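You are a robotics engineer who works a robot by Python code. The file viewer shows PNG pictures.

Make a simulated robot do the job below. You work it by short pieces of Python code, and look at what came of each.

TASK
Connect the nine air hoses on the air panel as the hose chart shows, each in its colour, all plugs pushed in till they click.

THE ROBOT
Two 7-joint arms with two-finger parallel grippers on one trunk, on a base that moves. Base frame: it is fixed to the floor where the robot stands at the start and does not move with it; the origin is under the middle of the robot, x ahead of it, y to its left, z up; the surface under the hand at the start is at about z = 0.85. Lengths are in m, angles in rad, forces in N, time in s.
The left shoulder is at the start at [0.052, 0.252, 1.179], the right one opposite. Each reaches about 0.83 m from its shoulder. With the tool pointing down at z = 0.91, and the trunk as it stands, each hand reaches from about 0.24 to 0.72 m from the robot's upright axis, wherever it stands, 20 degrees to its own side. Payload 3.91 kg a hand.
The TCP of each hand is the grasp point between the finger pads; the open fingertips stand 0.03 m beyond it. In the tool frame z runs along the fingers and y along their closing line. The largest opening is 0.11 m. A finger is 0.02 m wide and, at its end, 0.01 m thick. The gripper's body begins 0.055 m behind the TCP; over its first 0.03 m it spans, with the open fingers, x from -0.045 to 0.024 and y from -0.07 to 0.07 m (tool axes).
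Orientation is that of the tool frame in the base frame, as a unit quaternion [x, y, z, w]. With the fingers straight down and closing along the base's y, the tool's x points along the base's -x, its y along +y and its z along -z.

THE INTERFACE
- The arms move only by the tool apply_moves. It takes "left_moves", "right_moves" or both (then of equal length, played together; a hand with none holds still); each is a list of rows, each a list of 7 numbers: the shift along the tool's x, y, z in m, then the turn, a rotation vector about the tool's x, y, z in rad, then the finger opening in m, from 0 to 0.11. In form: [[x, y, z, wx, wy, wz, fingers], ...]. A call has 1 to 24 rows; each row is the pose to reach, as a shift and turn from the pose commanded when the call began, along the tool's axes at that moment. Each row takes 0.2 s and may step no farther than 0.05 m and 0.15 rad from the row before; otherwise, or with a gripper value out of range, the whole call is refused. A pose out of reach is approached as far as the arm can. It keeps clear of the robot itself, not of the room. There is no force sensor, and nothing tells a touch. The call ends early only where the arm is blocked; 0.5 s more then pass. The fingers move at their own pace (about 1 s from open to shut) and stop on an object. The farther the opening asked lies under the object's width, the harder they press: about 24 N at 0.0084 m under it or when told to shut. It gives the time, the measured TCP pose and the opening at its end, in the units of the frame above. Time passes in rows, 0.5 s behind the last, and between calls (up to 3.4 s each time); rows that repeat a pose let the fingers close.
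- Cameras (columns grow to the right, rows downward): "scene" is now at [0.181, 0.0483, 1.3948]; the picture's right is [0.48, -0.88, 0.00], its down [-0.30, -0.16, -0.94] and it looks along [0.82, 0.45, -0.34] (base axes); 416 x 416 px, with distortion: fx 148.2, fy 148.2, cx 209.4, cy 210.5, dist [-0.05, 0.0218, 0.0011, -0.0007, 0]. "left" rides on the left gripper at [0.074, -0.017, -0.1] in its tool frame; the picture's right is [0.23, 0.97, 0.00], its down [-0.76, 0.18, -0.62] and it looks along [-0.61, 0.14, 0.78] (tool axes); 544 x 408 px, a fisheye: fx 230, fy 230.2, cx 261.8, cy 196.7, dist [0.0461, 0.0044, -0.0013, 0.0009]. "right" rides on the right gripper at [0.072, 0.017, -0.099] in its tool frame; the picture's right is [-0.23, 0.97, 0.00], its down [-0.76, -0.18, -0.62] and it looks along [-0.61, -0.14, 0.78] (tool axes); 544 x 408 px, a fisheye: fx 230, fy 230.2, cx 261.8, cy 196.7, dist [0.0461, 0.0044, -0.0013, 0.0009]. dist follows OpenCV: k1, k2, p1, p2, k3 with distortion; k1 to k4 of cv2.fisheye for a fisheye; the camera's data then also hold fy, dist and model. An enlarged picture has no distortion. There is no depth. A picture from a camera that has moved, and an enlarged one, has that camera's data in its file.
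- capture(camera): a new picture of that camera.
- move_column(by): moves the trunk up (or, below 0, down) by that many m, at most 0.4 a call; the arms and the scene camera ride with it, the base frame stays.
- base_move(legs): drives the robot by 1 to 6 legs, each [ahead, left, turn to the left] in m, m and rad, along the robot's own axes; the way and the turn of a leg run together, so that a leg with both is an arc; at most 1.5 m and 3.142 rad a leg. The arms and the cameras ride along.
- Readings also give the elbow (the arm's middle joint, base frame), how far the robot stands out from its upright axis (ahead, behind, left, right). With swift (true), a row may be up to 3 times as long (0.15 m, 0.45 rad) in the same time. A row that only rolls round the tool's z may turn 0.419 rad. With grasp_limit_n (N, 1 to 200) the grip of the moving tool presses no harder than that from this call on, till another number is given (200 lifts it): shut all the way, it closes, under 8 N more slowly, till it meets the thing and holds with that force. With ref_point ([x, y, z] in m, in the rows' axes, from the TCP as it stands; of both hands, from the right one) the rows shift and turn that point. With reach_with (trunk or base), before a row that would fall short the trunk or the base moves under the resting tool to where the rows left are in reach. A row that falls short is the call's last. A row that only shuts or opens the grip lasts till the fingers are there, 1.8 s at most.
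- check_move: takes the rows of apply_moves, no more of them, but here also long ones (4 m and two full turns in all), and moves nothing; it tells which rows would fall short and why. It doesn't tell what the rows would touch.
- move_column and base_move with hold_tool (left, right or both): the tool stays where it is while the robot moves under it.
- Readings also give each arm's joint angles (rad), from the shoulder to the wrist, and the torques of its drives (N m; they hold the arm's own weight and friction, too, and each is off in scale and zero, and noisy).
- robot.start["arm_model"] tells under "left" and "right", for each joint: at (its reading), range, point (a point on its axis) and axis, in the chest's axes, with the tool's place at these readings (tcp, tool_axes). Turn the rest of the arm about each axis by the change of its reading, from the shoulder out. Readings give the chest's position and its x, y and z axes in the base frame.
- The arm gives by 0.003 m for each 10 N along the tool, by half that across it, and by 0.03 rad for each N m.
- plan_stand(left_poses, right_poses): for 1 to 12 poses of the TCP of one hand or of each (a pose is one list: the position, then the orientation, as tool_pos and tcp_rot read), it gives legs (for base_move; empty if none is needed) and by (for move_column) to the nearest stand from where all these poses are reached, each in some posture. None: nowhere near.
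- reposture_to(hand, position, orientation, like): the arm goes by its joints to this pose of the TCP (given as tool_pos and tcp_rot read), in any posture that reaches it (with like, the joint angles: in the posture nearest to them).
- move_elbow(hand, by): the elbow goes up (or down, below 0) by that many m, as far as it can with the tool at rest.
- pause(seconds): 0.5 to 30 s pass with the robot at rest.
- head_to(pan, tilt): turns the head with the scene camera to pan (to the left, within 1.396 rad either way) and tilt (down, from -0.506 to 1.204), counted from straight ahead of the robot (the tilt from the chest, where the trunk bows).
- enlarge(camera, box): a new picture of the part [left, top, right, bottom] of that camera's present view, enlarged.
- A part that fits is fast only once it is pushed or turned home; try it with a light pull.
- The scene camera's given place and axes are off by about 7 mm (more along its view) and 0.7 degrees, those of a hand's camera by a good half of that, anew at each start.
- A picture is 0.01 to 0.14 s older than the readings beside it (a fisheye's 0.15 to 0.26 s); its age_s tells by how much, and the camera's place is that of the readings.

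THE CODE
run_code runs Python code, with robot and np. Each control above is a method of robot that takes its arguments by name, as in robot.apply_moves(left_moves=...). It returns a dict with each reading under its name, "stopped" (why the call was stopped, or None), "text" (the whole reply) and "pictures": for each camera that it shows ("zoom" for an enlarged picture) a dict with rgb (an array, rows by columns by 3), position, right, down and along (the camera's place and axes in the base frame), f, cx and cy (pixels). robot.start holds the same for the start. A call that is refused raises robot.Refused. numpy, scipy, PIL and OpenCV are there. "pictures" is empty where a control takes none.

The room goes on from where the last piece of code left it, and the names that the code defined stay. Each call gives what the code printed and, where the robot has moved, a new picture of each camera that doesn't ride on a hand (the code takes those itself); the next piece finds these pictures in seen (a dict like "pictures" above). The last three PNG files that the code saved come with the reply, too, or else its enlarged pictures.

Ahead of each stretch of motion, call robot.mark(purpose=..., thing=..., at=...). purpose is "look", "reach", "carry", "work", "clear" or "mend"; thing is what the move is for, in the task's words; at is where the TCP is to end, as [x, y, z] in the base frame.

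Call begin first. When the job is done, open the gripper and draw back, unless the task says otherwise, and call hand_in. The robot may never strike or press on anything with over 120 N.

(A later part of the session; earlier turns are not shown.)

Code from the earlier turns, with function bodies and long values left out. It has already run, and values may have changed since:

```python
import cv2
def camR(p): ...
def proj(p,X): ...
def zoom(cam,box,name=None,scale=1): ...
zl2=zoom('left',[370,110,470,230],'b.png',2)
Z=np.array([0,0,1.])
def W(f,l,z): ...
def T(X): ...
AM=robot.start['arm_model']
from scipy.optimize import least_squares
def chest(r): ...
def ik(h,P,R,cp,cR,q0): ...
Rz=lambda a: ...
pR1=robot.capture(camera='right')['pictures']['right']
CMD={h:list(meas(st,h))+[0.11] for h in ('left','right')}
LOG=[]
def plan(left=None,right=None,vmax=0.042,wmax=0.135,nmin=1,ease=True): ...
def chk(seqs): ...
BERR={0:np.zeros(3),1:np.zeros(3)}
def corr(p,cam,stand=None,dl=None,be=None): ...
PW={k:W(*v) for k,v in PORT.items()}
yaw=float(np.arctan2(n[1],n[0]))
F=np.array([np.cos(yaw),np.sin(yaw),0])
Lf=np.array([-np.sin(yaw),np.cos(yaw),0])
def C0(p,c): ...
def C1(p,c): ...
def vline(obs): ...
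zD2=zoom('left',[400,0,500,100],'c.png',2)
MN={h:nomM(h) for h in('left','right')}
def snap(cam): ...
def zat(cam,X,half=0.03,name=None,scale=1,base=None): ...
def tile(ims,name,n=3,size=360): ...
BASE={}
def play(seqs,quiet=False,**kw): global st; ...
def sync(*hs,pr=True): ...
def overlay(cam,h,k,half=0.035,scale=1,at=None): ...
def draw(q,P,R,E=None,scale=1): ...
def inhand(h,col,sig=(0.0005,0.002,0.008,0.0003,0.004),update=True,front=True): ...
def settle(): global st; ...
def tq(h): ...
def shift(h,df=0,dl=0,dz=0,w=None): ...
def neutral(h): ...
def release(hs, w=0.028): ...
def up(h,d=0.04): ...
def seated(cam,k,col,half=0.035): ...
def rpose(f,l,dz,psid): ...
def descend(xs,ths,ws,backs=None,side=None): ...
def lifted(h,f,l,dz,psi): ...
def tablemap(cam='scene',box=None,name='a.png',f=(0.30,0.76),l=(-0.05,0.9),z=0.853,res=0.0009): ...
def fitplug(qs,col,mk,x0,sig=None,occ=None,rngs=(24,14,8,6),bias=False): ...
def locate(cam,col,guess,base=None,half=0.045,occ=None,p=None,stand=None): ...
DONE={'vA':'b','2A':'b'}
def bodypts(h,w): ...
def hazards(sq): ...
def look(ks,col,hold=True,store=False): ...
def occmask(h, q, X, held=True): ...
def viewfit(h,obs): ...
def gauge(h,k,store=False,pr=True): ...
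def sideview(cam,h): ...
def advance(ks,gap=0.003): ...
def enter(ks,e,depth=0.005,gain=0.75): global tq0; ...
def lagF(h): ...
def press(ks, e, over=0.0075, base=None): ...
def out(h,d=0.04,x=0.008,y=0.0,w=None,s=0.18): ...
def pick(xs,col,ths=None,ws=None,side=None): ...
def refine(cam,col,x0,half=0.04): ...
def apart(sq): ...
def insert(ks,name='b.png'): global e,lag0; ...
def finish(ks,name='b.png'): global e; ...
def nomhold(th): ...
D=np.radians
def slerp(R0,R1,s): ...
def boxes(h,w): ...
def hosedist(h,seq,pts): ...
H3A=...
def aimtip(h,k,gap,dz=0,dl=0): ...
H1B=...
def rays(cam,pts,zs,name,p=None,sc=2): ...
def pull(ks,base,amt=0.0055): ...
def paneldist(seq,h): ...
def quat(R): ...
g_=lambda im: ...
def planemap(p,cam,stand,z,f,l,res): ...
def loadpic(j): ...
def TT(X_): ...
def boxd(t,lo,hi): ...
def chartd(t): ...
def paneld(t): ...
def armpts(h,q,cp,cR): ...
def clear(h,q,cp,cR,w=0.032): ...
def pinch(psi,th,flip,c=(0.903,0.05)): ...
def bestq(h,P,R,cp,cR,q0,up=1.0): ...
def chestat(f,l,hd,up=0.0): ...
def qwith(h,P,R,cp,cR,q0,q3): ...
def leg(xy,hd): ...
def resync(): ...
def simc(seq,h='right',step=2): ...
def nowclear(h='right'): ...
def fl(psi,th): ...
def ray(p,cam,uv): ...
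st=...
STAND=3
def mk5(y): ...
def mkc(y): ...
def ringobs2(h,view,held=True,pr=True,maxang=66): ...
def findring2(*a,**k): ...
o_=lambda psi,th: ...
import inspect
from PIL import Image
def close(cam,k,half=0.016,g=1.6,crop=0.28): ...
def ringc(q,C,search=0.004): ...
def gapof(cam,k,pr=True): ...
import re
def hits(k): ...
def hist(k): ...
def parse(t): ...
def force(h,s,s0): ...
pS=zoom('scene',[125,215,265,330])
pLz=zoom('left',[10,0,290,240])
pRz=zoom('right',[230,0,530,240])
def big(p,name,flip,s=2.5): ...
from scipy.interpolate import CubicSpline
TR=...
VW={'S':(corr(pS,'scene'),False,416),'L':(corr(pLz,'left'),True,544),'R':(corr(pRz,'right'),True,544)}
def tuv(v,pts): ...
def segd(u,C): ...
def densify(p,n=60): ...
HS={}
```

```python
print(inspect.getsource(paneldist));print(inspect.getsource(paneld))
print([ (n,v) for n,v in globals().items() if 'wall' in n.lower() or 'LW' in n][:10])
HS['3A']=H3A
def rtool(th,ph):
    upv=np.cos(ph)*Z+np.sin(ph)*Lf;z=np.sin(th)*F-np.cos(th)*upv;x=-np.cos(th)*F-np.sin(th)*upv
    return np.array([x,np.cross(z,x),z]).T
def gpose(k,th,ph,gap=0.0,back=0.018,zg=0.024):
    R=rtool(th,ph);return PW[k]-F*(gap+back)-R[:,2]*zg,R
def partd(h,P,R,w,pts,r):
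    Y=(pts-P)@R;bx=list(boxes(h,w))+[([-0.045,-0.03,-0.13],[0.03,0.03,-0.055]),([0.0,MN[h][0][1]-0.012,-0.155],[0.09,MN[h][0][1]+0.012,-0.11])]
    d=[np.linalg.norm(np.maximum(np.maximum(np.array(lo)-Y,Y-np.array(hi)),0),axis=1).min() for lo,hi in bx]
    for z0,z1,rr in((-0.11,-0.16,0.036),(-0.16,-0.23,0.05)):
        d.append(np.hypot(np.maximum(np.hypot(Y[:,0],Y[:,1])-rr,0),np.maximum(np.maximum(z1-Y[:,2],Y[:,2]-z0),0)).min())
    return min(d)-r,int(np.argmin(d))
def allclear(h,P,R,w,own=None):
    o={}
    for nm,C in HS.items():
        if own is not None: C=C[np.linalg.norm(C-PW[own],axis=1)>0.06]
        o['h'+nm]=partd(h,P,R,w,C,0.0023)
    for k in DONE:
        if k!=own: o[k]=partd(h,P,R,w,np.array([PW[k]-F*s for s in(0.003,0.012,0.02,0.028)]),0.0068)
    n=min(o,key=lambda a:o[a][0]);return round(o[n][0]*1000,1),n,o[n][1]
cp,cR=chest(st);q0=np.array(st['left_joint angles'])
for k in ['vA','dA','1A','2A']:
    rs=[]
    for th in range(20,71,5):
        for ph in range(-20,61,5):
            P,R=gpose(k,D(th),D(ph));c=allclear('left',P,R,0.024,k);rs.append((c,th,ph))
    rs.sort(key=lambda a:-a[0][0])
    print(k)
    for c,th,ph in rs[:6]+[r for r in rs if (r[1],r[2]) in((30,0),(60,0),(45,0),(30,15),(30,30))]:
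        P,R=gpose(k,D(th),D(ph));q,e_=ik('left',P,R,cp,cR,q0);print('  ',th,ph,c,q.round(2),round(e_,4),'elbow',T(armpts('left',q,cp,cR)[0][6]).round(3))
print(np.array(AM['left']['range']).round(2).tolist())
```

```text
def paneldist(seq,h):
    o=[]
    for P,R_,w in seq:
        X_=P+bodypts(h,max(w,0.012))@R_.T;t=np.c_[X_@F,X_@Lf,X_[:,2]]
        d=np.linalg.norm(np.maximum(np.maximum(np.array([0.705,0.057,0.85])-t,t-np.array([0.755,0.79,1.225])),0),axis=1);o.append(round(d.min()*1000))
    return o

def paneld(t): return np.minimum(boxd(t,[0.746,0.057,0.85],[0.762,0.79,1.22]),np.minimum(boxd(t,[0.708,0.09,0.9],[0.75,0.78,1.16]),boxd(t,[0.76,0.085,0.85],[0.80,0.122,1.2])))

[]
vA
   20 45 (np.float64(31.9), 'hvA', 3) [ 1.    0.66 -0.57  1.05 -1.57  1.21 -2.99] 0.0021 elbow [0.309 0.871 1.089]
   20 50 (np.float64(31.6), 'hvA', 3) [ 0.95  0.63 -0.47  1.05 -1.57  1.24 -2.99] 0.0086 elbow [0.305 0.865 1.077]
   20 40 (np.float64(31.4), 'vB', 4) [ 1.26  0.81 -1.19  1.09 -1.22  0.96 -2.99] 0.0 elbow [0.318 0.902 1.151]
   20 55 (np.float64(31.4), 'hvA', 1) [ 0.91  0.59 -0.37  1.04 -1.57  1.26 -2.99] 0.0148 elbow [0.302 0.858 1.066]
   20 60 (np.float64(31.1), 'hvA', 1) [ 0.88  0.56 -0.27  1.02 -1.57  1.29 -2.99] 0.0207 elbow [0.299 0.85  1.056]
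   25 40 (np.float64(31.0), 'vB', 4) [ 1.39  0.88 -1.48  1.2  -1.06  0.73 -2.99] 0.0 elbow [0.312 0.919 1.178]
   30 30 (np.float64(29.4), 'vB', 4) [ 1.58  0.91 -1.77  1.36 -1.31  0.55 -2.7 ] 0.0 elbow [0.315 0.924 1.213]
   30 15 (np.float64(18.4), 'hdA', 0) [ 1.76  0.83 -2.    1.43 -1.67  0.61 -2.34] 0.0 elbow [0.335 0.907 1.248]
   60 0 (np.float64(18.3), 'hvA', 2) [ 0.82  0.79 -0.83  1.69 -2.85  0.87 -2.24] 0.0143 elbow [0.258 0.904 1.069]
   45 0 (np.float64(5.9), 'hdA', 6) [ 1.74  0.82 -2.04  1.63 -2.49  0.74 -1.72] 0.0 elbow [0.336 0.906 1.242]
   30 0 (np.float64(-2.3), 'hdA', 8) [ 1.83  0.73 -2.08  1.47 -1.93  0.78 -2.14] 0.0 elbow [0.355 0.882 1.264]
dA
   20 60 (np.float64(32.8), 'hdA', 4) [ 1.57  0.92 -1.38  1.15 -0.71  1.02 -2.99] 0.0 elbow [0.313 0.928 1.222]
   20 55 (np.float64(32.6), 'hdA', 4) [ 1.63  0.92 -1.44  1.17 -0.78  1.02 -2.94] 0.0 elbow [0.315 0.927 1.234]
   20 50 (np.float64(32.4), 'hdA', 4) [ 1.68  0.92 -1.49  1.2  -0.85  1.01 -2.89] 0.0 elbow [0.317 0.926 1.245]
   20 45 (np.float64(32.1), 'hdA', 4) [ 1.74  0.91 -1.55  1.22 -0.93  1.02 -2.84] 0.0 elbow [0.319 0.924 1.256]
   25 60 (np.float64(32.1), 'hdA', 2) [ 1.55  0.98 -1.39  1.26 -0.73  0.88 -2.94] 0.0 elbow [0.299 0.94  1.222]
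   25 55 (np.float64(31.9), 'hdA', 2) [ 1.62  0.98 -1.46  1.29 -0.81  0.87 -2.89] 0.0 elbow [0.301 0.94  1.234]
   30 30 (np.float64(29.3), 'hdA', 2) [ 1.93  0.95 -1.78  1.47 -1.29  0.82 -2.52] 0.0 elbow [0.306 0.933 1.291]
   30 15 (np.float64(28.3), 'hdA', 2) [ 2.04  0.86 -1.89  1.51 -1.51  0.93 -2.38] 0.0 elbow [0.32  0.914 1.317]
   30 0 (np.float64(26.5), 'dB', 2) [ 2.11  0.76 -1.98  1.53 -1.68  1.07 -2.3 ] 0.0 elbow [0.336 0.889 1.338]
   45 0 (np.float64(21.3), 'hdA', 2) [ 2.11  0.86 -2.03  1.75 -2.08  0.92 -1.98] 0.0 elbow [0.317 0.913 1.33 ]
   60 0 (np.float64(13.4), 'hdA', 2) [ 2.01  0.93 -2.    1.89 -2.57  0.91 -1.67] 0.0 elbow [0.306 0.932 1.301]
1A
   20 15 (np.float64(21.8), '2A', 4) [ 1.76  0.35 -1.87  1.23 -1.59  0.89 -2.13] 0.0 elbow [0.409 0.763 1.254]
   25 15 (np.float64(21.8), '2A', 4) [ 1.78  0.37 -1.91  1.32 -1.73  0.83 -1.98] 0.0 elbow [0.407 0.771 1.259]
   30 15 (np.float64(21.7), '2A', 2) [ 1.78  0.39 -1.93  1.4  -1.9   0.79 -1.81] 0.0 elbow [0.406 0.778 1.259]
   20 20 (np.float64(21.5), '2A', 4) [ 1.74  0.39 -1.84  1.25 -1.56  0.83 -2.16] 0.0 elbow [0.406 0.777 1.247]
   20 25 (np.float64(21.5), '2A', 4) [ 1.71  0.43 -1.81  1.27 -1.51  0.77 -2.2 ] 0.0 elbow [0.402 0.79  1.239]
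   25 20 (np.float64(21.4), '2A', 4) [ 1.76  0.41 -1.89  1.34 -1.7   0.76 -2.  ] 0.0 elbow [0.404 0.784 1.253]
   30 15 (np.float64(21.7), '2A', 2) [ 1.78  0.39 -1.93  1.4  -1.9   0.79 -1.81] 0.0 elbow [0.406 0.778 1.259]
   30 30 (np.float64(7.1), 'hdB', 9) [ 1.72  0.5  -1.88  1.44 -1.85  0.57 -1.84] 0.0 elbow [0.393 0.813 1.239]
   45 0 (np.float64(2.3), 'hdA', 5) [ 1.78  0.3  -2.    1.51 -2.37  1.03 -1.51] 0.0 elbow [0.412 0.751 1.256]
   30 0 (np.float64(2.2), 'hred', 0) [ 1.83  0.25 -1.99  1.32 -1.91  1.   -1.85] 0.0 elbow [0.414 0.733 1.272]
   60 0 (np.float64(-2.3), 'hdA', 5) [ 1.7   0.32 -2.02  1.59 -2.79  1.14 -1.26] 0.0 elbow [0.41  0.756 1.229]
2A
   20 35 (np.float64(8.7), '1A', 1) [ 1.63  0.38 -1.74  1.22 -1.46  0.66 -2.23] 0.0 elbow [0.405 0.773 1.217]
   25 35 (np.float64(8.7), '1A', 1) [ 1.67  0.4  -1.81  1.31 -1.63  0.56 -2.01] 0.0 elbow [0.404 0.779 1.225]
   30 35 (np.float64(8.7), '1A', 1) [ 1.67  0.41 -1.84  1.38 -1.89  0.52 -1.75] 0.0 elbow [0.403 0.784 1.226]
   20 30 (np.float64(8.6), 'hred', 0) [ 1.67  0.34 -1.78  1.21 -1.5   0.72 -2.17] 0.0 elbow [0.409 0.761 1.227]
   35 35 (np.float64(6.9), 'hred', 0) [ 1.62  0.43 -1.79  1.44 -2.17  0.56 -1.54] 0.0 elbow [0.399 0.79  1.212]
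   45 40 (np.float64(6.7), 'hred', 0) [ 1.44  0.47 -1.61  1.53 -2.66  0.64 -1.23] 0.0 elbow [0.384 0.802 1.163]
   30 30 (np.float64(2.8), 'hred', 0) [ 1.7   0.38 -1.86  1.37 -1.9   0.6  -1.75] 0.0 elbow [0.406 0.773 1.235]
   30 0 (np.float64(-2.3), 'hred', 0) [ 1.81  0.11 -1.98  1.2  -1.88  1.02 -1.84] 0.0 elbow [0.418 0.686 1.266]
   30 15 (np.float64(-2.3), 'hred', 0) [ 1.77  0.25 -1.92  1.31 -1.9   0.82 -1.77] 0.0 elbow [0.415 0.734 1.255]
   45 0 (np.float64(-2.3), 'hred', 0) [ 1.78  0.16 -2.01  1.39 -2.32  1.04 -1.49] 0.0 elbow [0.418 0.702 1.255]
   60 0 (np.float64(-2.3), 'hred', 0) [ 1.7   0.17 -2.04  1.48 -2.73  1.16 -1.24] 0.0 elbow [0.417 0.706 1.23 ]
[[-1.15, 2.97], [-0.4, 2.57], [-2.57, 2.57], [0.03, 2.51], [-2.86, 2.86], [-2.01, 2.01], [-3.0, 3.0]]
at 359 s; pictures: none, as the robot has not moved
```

```python
def test(sq,own=(),h='left'):
    cp,cR=chest(st);q=np.array(st[h+'_joint angles']);pd=paneldist(sq[h],h)
    for i,(P,R,w) in enumerate(sq[h]):
        q,e_=ik(h,P,R,cp,cR,q);ow=min(own,key=lambda k:np.linalg.norm(PW[k]-P)) if own else None
        X_,r,_,_=armpts(h,q,cp,cR);Hh=np.vstack(list(HS.values()));da=(np.linalg.norm(X_[:,None]-Hh[None],axis=2).min(1)-r).min()
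        print(i,T(P).round(3),round(w,3),allclear(h,P,R,w,ow),'own',round(partd(h,P,R,w,np.array([PW[ow]-F*s for s in(0.003,0.012,0.02,0.028)]),0.0068)[0]*1000,1) if ow else '','panel',pd[i],'arm-hose',round(da*1000),'elbowL %.3f'%T(X_[6])[1],q.round(2),round(e_,4))
sync('left');print(BERR[STAND])
Pg,Rg=gpose('vA',D(30),D(27),gap=0.003)
R0=CMD['left'][1]
wl=[(W(0.535,0.745,1.115),slerp(R0,Rg,0.55),0.05,0.33),(W(0.61,0.753,1.045),Rg,0.03,0.6),(Pg-Rg[:,2]*0.03-F*0.008,Rg,0.025,0.8),(Pg,Rg,0.025,1.0)]
sq=plan(left=wl,nmin=14)
test(sq,('vA',));chk(sq);
```

```text
left cam-tcp [0.4497 0.7178 1.1785] vs aim mm [-0.3 -2.2 -1.5] mrad [ 6.7 -1.1 -1.5] | vs true [-0.3 -2.2 -1.5] [ 6.7 -1.1 -1.5]
[0. 0. 0.]
0 [0.461 0.723 1.171] 0.076 (np.float64(133.4), 'hdA', 4) own 275.0 panel 220 arm-hose 257 elbowL 0.990 [ 2.43  1.24 -2.02  2.37 -1.74  1.32 -1.97] 0.0
1 [0.475 0.728 1.161] 0.07 (np.float64(118.7), 'hdA', 4) own 257.6 panel 206 arm-hose 242 elbowL 0.992 [ 2.39  1.26 -2.04  2.33 -1.75  1.25 -2.  ] 0.0
2 [0.492 0.734 1.149] 0.064 (np.float64(100.9), 'hdA', 4) own 236.5 panel 189 arm-hose 223 elbowL 0.993 [ 2.35  1.27 -2.05  2.27 -1.76  1.17 -2.04] 0.0
3 [0.512 0.74  1.134] 0.057 (np.float64(80.8), 'hdA', 4) own 211.9 panel 170 arm-hose 203 elbowL 0.994 [ 2.3   1.27 -2.07  2.2  -1.76  1.07 -2.09] 0.0
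4 [0.533 0.745 1.116] 0.051 (np.float64(60.1), 'hdA', 4) own 184.3 panel 148 arm-hose 179 elbowL 0.992 [ 2.24  1.26 -2.08  2.11 -1.73  0.96 -2.14] 0.0
5 [0.558 0.749 1.096] 0.043 (np.float64(44.1), 'hdA', 4) own 153.3 panel 124 arm-hose 155 elbowL 0.988 [ 2.17  1.23 -2.09  2.01 -1.68  0.83 -2.21] 0.0
6 [0.583 0.753 1.072] 0.036 (np.float64(41.7), 'hdA', 2) own 119.8 panel 98 arm-hose 130 elbowL 0.981 [ 2.08  1.19 -2.09  1.88 -1.6   0.71 -2.3 ] 0.0
7 [0.607 0.753 1.048] 0.03 (np.float64(47.3), 'hdA', 0) own 87.5 panel 74 arm-hose 110 elbowL 0.973 [ 1.98  1.14 -2.07  1.76 -1.47  0.6  -2.43] 0.0
8 [0.629 0.75  1.024] 0.027 (np.float64(30.2), 'hdA', 0) own 56.8 panel 53 arm-hose 89 elbowL 0.960 [ 1.9   1.07 -2.05  1.66 -1.41  0.55 -2.49] 0.0
9 [0.647 0.745 1.002] 0.025 (np.float64(31.3), 'hvA', 3) own 30.3 panel 35 arm-hose 74 elbowL 0.946 [ 1.83  1.   -2.03  1.56 -1.37  0.51 -2.55] 0.0
10 [0.659 0.741 0.988] 0.025 (np.float64(25.0), 'hvA', 3) own 14.2 panel 22 arm-hose 66 elbowL 0.937 [ 1.79  0.96 -2.02  1.49 -1.34  0.49 -2.59] 0.0
11 [0.668 0.737 0.979] 0.025 (np.float64(26.5), 'hvA', 4) own 5.0 panel 14 arm-hose 61 elbowL 0.929 [ 1.76  0.92 -2.    1.44 -1.31  0.48 -2.62] 0.0
12 [0.674 0.733 0.973] 0.025 (np.float64(28.1), 'hvA', 3) own 4.5 panel 8 arm-hose 58 elbowL 0.923 [ 1.74  0.9  -2.    1.41 -1.3   0.48 -2.63] 0.0
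13 [0.677 0.731 0.97 ] 0.025 (np.float64(28.6), 'hvA', 1) own 5.7 panel 4 arm-hose 56 elbowL 0.920 [ 1.73  0.88 -1.99  1.39 -1.29  0.48 -2.64] 0.0
14 rows: every row is in reach
at 359 s; pictures: scene
```

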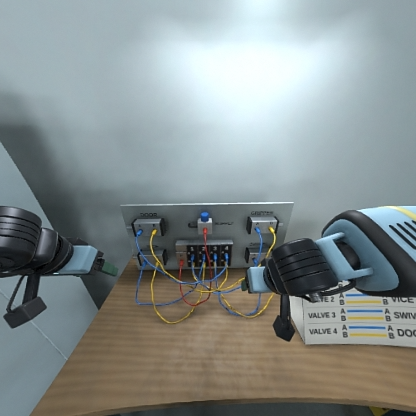

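```python
wl=[(W(0.535,0.733,1.118),slerp(R0,Rg,0.4),0.05,0.33),(W(0.61,0.753,1.045),Rg,0.03,0.6),(Pg-Rg[:,2]*0.03-F*0.008,Rg,0.025,0.8),(Pg,Rg,0.025,1.0)]
sq=plan(left=wl,nmin=14)
test(sq,('vA',))
robot.mark(purpose='mend',thing='blue plug at VICE A',at=[float(x) for x in Pg])
play(sq);settle();sync('left')
def pg(h,k,half=0.022,gap=0.0):
    # plug and ring as the hand camera sees them
    p=zat(h,PW[k]-F*0.012,half,base=BASE[h]);q=corr(p,h);return draw(q,PW[k]-F*gap,Rz(yaw))[::-1,::-1]
tile([pg('left','vA',gap=0.003),BASE['left']['rgb'][::-1,::-1][:,68:476]],'a.png',2,600)
```

```text
0 [0.461 0.719 1.172] 0.076 (np.float64(133.2), 'hdA', 4) own 275.5 panel 220 arm-hose 256 elbowL 0.987 [ 2.43  1.23 -2.02  2.37 -1.74  1.32 -1.95] 0.0
1 [0.475 0.721 1.163] 0.07 (np.float64(118.0), 'hdA', 4) own 258.4 panel 206 arm-hose 241 elbowL 0.987 [ 2.39  1.23 -2.03  2.33 -1.76  1.27 -1.97] 0.0
2 [0.492 0.724 1.151] 0.064 (np.float64(99.3), 'hdA', 4) own 237.5 panel 189 arm-hose 222 elbowL 0.987 [ 2.35  1.23 -2.05  2.28 -1.78  1.2  -2.  ] 0.0
3 [0.512 0.728 1.137] 0.057 (np.float64(77.7), 'hdA', 4) own 213.0 panel 170 arm-hose 200 elbowL 0.986 [ 2.3   1.22 -2.06  2.21 -1.79  1.11 -2.03] 0.0
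4 [0.533 0.733 1.119] 0.051 (np.float64(55.0), 'hdA', 4) own 185.5 panel 148 arm-hose 176 elbowL 0.984 [ 2.24  1.2  -2.07  2.13 -1.79  1.02 -2.07] 0.0
5 [0.558 0.74  1.098] 0.043 (np.float64(37.9), 'hdA', 4) own 153.8 panel 124 arm-hose 150 elbowL 0.983 [ 2.17  1.2  -2.08  2.02 -1.74  0.88 -2.15] 0.0
6 [0.583 0.749 1.073] 0.036 (np.float64(38.5), 'hdA', 2) own 120.0 panel 98 arm-hose 127 elbowL 0.980 [ 2.08  1.18 -2.07  1.89 -1.64  0.73 -2.27] 0.0
7 [0.607 0.753 1.048] 0.03 (np.float64(47.1), 'hdA', 0) own 87.5 panel 74 arm-hose 109 elbowL 0.973 [ 1.96  1.14 -2.04  1.76 -1.48  0.61 -2.42] 0.0
8 [0.629 0.75  1.023] 0.027 (np.float64(30.2), 'hdA', 0) own 56.7 panel 53 arm-hose 89 elbowL 0.960 [ 1.89  1.07 -2.03  1.66 -1.42  0.55 -2.49] 0.0
9 [0.647 0.745 1.002] 0.025 (np.float64(31.3), 'hvA', 3) own 30.3 panel 35 arm-hose 74 elbowL 0.947 [ 1.82  1.   -2.02  1.56 -1.38  0.52 -2.54] 0.0
10 [0.659 0.741 0.988] 0.025 (np.float64(25.0), 'hvA', 3) own 14.2 panel 22 arm-hose 66 elbowL 0.937 [ 1.78  0.96 -2.    1.49 -1.35  0.5  -2.58] 0.0
11 [0.668 0.737 0.979] 0.025 (np.float64(26.5), 'hvA', 4) own 5.0 panel 14 arm-hose 61 elbowL 0.929 [ 1.75  0.92 -1.99  1.44 -1.32  0.49 -2.61] 0.0
12 [0.674 0.733 0.973] 0.025 (np.float64(28.1), 'hvA', 3) own 4.5 panel 8 arm-hose 58 elbowL 0.924 [ 1.73  0.9  -1.98  1.41 -1.31  0.48 -2.63] 0.0
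13 [0.677 0.731 0.97 ] 0.025 (np.float64(28.6), 'hvA', 1) own 5.7 panel 4 arm-hose 56 elbowL 0.920 [ 1.72  0.89 -1.97  1.39 -1.3   0.48 -2.63] 0.0
time: 360.6
left_tool_pos: [0.3802, 0.7692, 1.165]
left_tcp_rot: [-0.061, 0.964, -0.002, 0.259]
left_width: 0.0646
left_joint angles: [2.409, 1.216, -2.03, 2.354, -1.752, 1.295, -1.953]
left_joint torques: [9.36, -5.99, 5.87, -1.79, -0.33, -0.19, -0.01]
left_elbow: [0.0928, 1.0057, 1.3295]
right_tool_pos: [0.4025, 0.34, 1.1205]
right_tcp_rot: [-0.057, 0.964, 0.017, 0.258]
right_width: 0.0799
right_joint angles: [2.201, 0.665, -1.925, 2.374, -1.888, 1.321, -1.41]
right_joint torques: [12.55, -2.03, 7.94, -2.77, -0.74, 0.06, -0.09]
right_elbow: [0.3162, 0.029, 1.3699]
left joints allow a turn about the tool's z of: [1.047, -4.887]
trunk travel left (down, up): [-0.505, 0.009]
robot x, y, heading: [0.0164, 0.443, 0.089]
stands out: [0.418, 0.28, 0.625, 0.508]
chest position: [0.0052, 0.4396, 1.2549]
chest axes: [[0.9828, 0.0881, -0.1624], [-0.0892, 0.996, 0.0005], [0.1618, 0.014, 0.9867]]
head pan, tilt: [0.0, 0.45]
stopped in row 3 (left hand): the arm was blocked; the commanded pose is now the measured one
t 360.6 stopped: stopped in row 3 (left hand): the arm was blocked; the commanded pose is now the measured one
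left tcp [0.4675 0.7195 1.165 ] w 0.0646 elbow [0.21  0.988 1.33 ] q [ 2.41  1.22 -2.03  2.35 -1.75  1.3  -1.95] 
right tcp [0.4395 0.2906 1.1205] w 0.0799 elbow [ 0.317 -0.008  1.37 ] q [ 2.2   0.66 -1.92  2.37 -1.89  1.32 -1.41] {'elbow': np.float64(0.355), 'fore': np.float64(0.313), 'hand': np.float64(0.241)}
left cam-tcp [0.4677 0.7186 1.1643] vs aim mm [ 0.2 -0.8 -0.7] mrad [-1.4  3.3 -2.7] | vs true [ 0.2 -0.8 -0.7] [-1.4  3.3 -2.7]
at 361 s; pictures: scene, a.png
```

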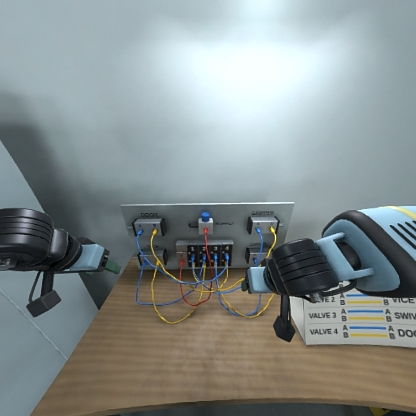

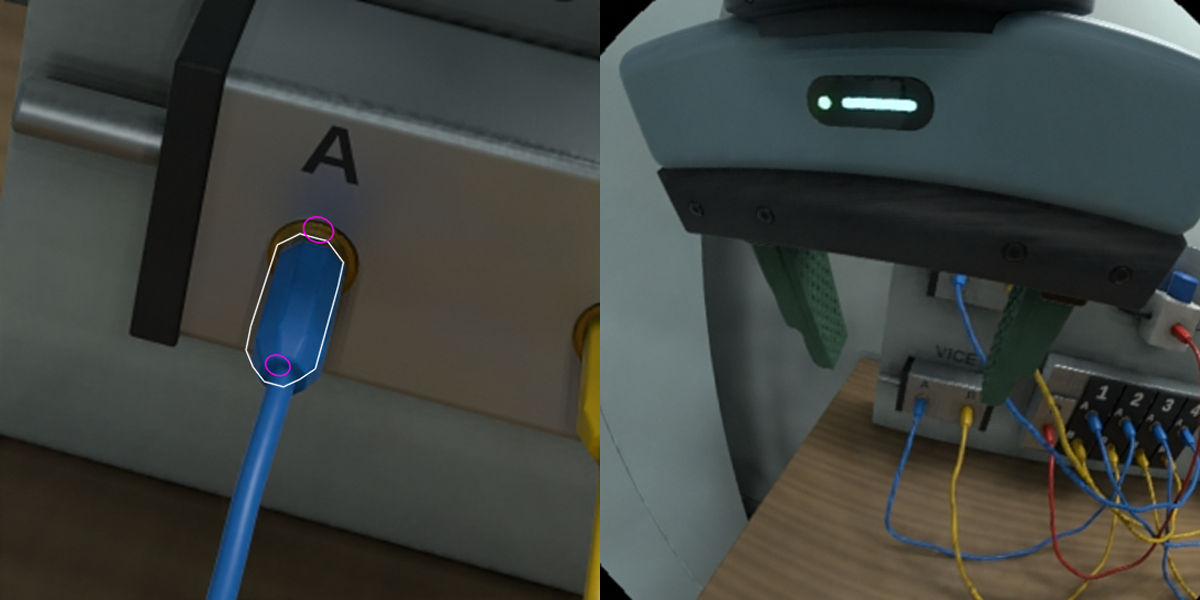

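```python
import linecache
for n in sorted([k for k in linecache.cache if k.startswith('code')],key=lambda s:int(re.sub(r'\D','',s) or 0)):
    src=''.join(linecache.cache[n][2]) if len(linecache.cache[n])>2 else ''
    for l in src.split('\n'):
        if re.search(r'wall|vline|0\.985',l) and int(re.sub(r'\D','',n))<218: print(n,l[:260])
S_L=[parse(t) for t in LOG]
for i,s in enumerate(S_L):
    E=np.array(s['left_elbow'])
    if T(E)[1]>0.93: print(i,s['time'],E,T(E).round(3),s['left_joint angles'],s['left_joint torques'],s.get('stands out'),s.get('robot x, y, heading'))
print(st['text'])
```

```text
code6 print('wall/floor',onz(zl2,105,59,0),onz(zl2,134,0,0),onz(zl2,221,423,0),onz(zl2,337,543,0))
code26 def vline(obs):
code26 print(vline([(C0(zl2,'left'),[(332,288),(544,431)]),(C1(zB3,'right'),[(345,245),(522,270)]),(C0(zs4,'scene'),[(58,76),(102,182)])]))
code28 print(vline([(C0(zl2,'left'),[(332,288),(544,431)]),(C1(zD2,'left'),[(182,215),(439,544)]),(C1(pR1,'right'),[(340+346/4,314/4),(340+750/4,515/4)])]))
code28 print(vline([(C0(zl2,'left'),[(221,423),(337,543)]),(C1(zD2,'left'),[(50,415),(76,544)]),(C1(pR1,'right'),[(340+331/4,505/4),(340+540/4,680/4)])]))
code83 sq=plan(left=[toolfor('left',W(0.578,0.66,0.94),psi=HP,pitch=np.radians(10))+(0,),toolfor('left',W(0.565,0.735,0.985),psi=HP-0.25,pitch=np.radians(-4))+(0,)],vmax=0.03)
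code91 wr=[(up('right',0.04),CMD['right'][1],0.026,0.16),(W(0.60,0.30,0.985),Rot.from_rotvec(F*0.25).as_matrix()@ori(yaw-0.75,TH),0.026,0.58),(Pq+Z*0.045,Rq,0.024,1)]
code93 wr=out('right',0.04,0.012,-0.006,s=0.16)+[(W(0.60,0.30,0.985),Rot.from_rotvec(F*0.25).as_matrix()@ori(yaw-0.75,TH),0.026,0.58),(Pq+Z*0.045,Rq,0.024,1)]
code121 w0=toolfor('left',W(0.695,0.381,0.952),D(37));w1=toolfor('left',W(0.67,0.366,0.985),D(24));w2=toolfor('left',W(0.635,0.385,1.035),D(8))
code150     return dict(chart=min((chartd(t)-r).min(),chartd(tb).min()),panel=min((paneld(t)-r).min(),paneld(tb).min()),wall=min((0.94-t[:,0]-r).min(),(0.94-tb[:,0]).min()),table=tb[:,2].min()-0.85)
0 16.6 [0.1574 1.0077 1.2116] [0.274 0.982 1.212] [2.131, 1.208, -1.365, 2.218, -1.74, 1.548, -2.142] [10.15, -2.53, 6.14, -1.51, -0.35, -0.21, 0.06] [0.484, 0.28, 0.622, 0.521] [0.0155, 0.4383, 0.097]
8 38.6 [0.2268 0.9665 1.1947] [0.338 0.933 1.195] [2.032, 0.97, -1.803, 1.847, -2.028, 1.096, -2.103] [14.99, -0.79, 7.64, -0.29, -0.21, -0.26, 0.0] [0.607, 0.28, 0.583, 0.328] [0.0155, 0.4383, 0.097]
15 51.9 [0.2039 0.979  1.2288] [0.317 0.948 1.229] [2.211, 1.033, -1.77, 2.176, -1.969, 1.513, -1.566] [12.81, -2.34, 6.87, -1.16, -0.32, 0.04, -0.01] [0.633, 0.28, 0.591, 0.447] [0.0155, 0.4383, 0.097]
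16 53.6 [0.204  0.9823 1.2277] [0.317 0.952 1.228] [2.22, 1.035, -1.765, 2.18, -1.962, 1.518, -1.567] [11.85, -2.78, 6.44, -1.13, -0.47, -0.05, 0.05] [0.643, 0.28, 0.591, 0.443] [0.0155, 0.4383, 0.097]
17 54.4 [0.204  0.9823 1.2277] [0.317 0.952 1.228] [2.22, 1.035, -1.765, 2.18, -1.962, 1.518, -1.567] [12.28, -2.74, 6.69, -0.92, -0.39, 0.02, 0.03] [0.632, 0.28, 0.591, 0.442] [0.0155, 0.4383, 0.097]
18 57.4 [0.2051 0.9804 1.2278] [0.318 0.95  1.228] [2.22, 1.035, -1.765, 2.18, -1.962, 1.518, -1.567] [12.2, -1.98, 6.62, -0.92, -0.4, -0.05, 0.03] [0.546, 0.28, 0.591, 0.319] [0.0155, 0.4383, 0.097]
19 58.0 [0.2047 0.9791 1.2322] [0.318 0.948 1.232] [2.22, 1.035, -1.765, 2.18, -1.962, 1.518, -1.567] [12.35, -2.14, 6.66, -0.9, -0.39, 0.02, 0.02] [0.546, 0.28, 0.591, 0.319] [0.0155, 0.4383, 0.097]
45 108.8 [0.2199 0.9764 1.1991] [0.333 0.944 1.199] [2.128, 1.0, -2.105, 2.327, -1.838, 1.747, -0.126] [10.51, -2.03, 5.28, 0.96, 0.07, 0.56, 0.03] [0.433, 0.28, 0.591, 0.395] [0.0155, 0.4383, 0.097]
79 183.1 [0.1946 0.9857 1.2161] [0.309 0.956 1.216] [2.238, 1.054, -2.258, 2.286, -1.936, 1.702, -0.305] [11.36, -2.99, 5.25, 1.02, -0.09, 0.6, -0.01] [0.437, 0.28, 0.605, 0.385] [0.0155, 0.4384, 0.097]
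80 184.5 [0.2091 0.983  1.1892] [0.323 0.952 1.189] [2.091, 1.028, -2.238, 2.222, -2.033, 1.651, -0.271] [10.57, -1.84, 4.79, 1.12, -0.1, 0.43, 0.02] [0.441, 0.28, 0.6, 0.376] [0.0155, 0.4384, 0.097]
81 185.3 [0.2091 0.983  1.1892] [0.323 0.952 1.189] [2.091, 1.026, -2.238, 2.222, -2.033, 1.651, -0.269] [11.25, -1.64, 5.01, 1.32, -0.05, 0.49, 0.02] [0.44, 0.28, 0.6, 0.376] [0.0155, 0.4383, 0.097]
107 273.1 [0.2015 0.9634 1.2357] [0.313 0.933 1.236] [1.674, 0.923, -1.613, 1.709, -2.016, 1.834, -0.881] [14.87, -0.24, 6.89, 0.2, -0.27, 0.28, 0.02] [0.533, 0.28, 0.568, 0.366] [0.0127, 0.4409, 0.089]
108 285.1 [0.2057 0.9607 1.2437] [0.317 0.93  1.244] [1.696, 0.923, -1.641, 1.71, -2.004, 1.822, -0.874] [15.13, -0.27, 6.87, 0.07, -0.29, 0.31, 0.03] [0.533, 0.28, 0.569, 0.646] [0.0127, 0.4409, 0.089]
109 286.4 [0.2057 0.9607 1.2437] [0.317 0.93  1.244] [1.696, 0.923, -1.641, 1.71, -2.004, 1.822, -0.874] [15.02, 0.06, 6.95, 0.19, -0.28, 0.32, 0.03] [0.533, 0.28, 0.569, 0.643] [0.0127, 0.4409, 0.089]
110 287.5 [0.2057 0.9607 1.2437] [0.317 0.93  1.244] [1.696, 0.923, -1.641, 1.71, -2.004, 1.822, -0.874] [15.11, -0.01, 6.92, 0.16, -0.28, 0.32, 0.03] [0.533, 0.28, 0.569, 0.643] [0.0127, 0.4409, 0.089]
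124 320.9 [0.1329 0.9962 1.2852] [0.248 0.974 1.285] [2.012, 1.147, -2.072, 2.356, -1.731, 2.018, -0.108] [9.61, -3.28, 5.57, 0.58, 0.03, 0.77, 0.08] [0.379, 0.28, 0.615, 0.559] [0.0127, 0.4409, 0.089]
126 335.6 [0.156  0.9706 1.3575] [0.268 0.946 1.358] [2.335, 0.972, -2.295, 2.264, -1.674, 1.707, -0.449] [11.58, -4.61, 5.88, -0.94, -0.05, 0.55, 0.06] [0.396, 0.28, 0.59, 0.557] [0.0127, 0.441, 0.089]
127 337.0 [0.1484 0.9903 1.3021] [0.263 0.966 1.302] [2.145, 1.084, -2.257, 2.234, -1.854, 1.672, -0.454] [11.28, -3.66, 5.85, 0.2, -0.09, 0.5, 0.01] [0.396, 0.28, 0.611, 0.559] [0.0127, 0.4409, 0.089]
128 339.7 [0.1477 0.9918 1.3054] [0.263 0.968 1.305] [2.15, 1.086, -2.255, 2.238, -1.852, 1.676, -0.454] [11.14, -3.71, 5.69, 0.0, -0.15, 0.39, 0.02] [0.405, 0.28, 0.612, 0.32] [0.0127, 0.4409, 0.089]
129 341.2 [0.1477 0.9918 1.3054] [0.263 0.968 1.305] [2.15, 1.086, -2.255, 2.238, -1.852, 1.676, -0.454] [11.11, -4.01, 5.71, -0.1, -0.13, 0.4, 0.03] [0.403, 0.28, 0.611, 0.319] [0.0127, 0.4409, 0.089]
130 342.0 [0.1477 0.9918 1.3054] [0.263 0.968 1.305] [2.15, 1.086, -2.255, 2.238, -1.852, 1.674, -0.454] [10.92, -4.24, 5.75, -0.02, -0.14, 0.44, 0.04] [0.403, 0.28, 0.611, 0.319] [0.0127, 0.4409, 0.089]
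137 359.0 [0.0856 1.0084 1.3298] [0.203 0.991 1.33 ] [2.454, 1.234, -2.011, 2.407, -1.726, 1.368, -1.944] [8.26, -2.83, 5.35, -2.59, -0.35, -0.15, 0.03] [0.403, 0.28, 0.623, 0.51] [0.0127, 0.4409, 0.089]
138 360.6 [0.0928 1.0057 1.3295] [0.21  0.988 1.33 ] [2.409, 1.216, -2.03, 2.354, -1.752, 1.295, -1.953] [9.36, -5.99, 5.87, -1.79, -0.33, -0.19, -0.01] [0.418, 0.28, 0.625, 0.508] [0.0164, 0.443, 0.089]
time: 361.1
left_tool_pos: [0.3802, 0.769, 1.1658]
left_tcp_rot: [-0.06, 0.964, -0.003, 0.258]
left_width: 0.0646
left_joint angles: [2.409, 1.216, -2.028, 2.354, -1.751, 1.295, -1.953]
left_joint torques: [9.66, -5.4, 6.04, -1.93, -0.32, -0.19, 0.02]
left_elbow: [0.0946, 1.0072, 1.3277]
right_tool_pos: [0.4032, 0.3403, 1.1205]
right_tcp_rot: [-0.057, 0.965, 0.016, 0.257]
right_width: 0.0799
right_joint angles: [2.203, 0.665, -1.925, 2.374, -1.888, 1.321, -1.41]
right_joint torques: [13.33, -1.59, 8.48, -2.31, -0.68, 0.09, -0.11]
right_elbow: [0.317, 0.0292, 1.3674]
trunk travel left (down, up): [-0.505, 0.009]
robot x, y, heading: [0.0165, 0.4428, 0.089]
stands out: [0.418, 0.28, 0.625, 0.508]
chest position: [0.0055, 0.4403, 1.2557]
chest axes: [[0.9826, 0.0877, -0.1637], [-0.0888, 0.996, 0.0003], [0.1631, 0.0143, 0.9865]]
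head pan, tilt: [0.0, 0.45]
at 361 s; pictures: none, as the robot has not moved
```

```python
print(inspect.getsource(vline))
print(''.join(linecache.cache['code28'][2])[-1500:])
print(vline([(C0(zl2,'left'),[(332,288),(544,431)]),(C1(zD2,'left'),[(182,215),(439,544)]),(C1(pR1,'right'),[(340+346/4,314/4),(340+750/4,515/4)])]))
print(vline([(C0(zl2,'left'),[(221,423),(337,543)]),(C1(zD2,'left'),[(50,415),(76,544)]),(C1(pR1,'right'),[(340+331/4,505/4),(340+540/4,680/4)])]))
print(yaw)
Image.fromarray(robot.start['pictures']['scene']['rgb']).resize((1040,1040),Image.LANCZOS).save('s0.png')
a=snap('left');b=snap('right')
Image.fromarray(np.hstack([a['rgb'][::-1,::-1],b['rgb'][::-1,::-1]])).resize((1632,612)).save('h.png')
Image.fromarray(snap('scene')['rgb']).resize((1040,1040),Image.LANCZOS).save('s1.png')
```

```text
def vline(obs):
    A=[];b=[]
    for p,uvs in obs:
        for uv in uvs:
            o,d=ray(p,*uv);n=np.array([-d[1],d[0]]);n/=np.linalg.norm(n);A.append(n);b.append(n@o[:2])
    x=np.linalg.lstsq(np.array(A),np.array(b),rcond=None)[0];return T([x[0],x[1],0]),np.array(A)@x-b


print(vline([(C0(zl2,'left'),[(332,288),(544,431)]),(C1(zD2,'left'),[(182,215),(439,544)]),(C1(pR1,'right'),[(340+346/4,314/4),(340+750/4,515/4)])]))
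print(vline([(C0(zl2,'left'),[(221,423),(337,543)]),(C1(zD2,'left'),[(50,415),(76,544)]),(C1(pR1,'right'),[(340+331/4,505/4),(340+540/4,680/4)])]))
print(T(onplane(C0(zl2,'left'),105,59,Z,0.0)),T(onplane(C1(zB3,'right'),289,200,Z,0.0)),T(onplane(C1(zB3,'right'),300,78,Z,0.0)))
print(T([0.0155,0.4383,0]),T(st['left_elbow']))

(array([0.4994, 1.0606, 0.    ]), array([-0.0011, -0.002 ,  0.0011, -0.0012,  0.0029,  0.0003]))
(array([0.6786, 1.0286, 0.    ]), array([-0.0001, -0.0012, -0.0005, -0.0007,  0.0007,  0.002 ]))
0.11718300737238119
at 361 s; pictures: s0.png, h.png, s1.png
```

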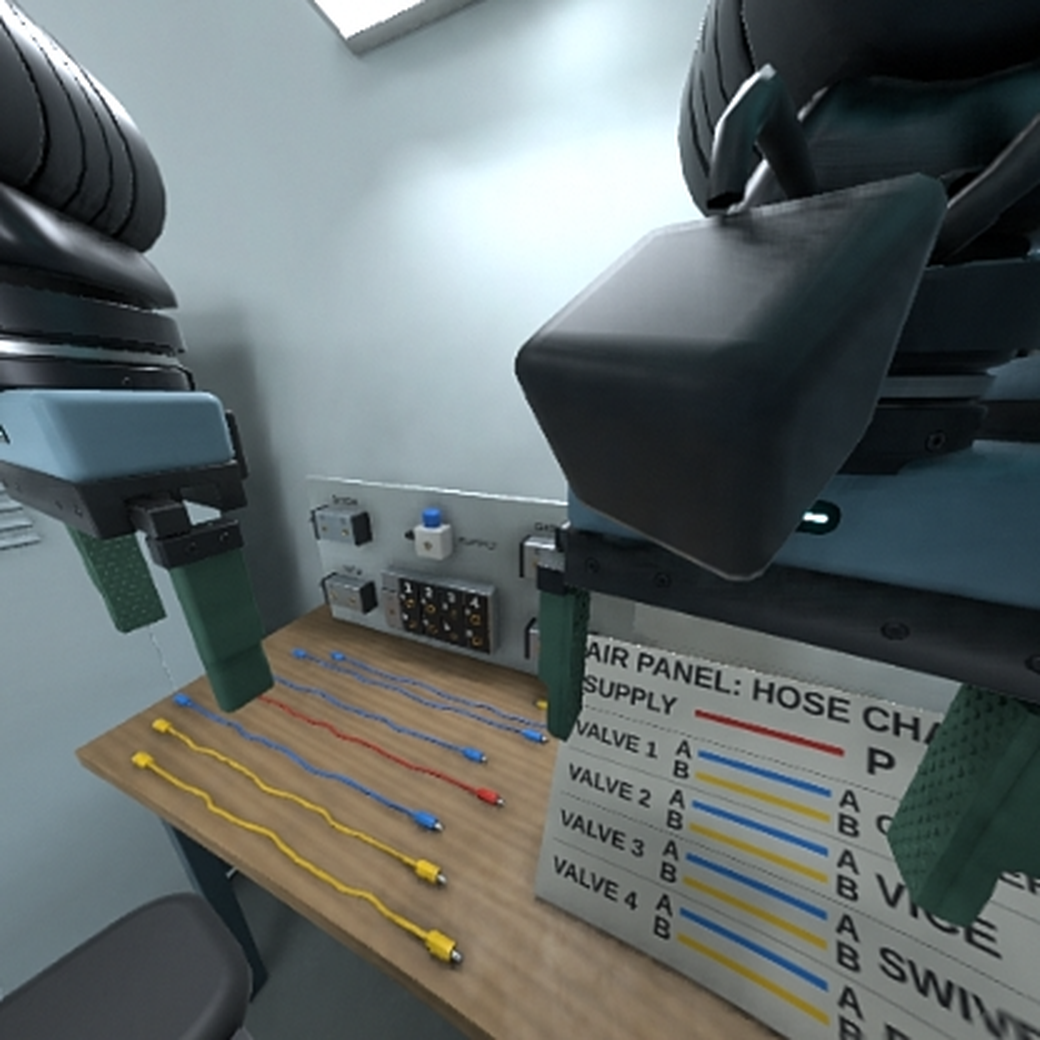

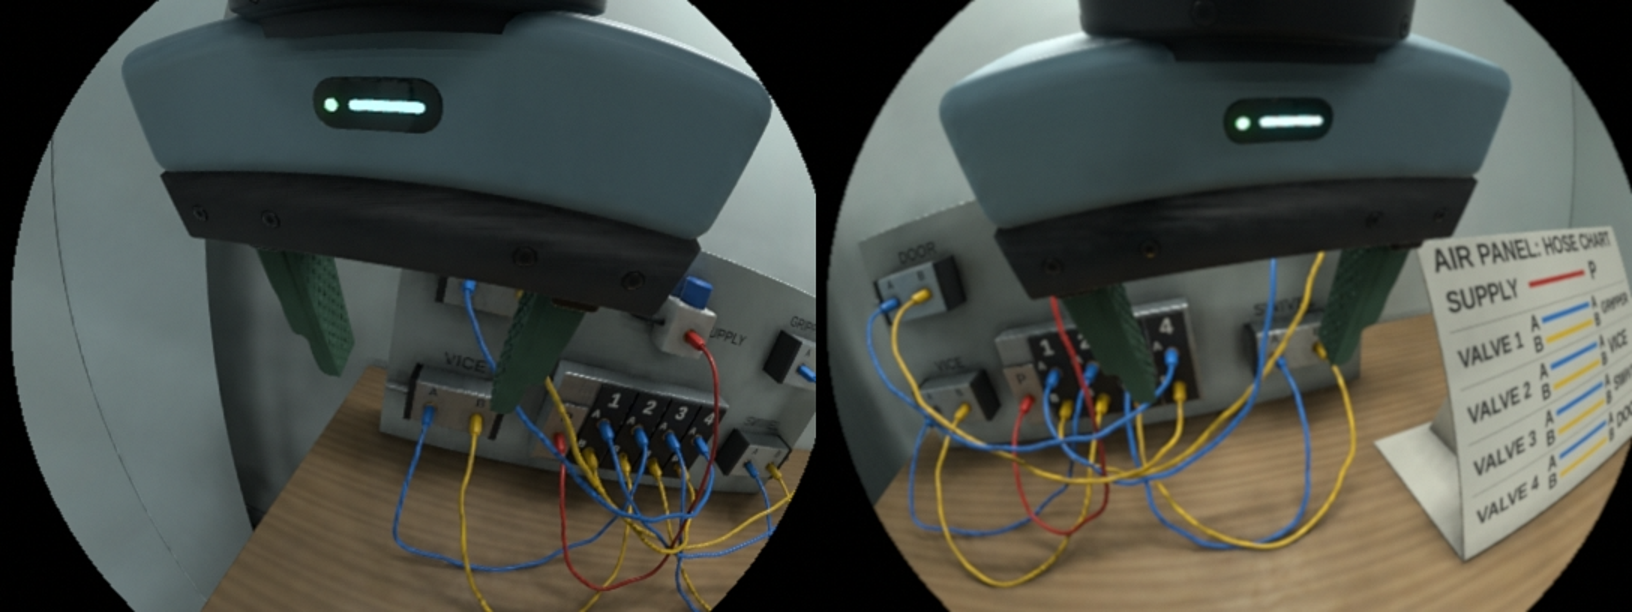

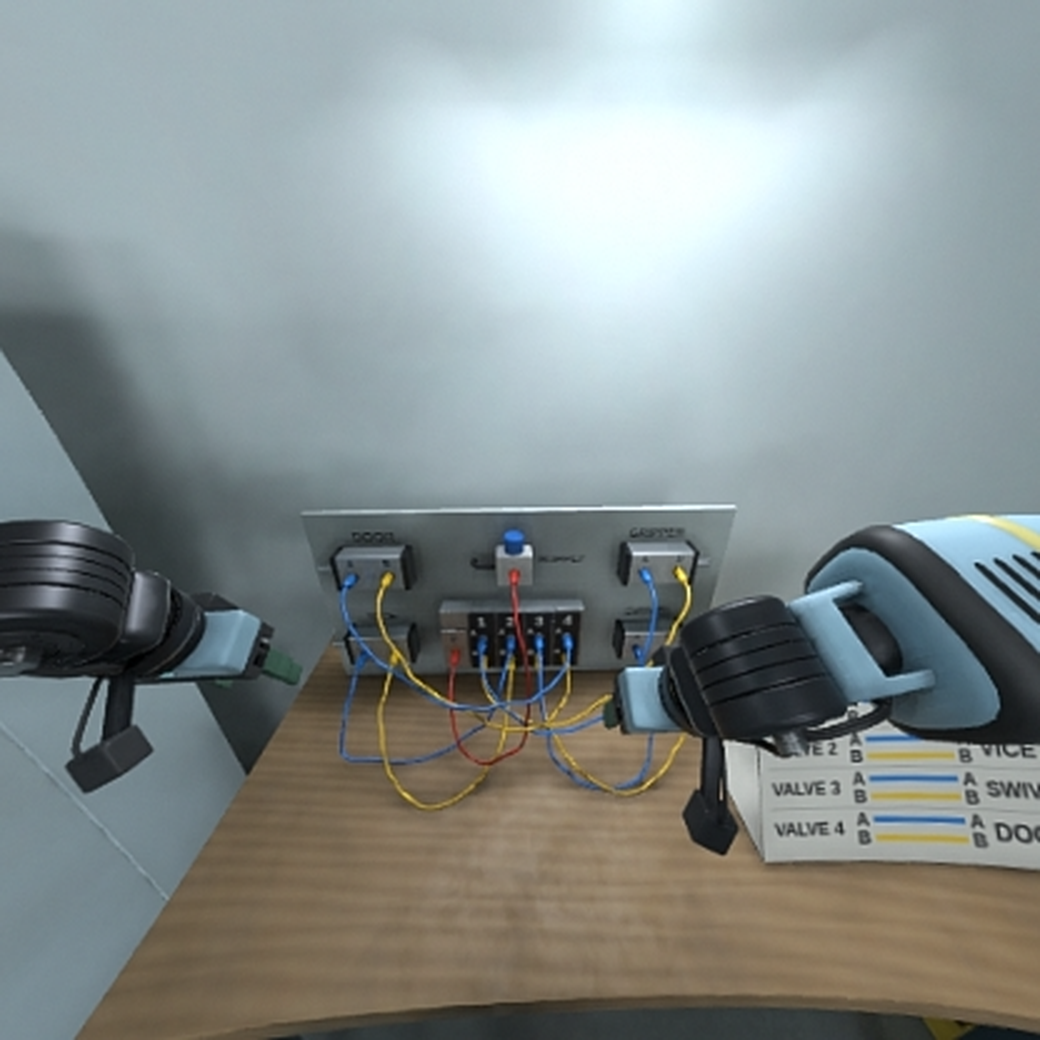

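```python
robot.mark(purpose='look',thing='left elbow beside the locker',at=[float(x) for x in st['left_tool_pos']])
r=robot.head_to(pan=1.35,tilt=0.2)
pH=snap('scene')
Image.fromarray(pH['rgb']).resize((1248,1248),Image.LANCZOS).save('s1.png')
print(r['text']);print(T(pH['position']),proj(pH,np.array(st['left_elbow']))*3)
Image.fromarray(np.hstack([robot.start['pictures']['left']['rgb'][::-1,::-1],robot.start['pictures']['right']['rgb'][::-1,::-1]])).resize((1632,612)).save('h.png')
```

```text
time: 363.0
left_tool_pos: [0.3803, 0.769, 1.1659]
left_tcp_rot: [-0.06, 0.964, -0.003, 0.258]
left_width: 0.0646
left_joint angles: [2.41, 1.218, -2.028, 2.354, -1.751, 1.295, -1.953]
left_joint torques: [9.43, -5.96, 6.01, -2.06, -0.32, -0.2, 0.04]
left_elbow: [0.0946, 1.0072, 1.3277]
right_tool_pos: [0.4032, 0.3403, 1.1207]
right_tcp_rot: [-0.057, 0.964, 0.016, 0.258]
right_width: 0.0799
right_joint angles: [2.203, 0.665, -1.925, 2.374, -1.888, 1.321, -1.41]
right_joint torques: [13.03, -2.05, 8.4, -2.64, -0.68, 0.13, -0.08]
right_elbow: [0.317, 0.0292, 1.3674]
trunk travel left (down, up): [-0.505, 0.009]
robot x, y, heading: [0.0165, 0.4427, 0.089]
stands out: [0.418, 0.28, 0.625, 0.508]
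chest position: [0.0057, 0.4403, 1.2556]
chest axes: [[0.9826, 0.0878, -0.1639], [-0.0889, 0.996, 0.0002], [0.1633, 0.0143, 0.9865]]
head pan, tilt: [1.349, 0.202]
[0.1143 0.5341 1.4882] [611.8281 689.6621]
at 363 s; pictures: scene, s1.png, h.png
```

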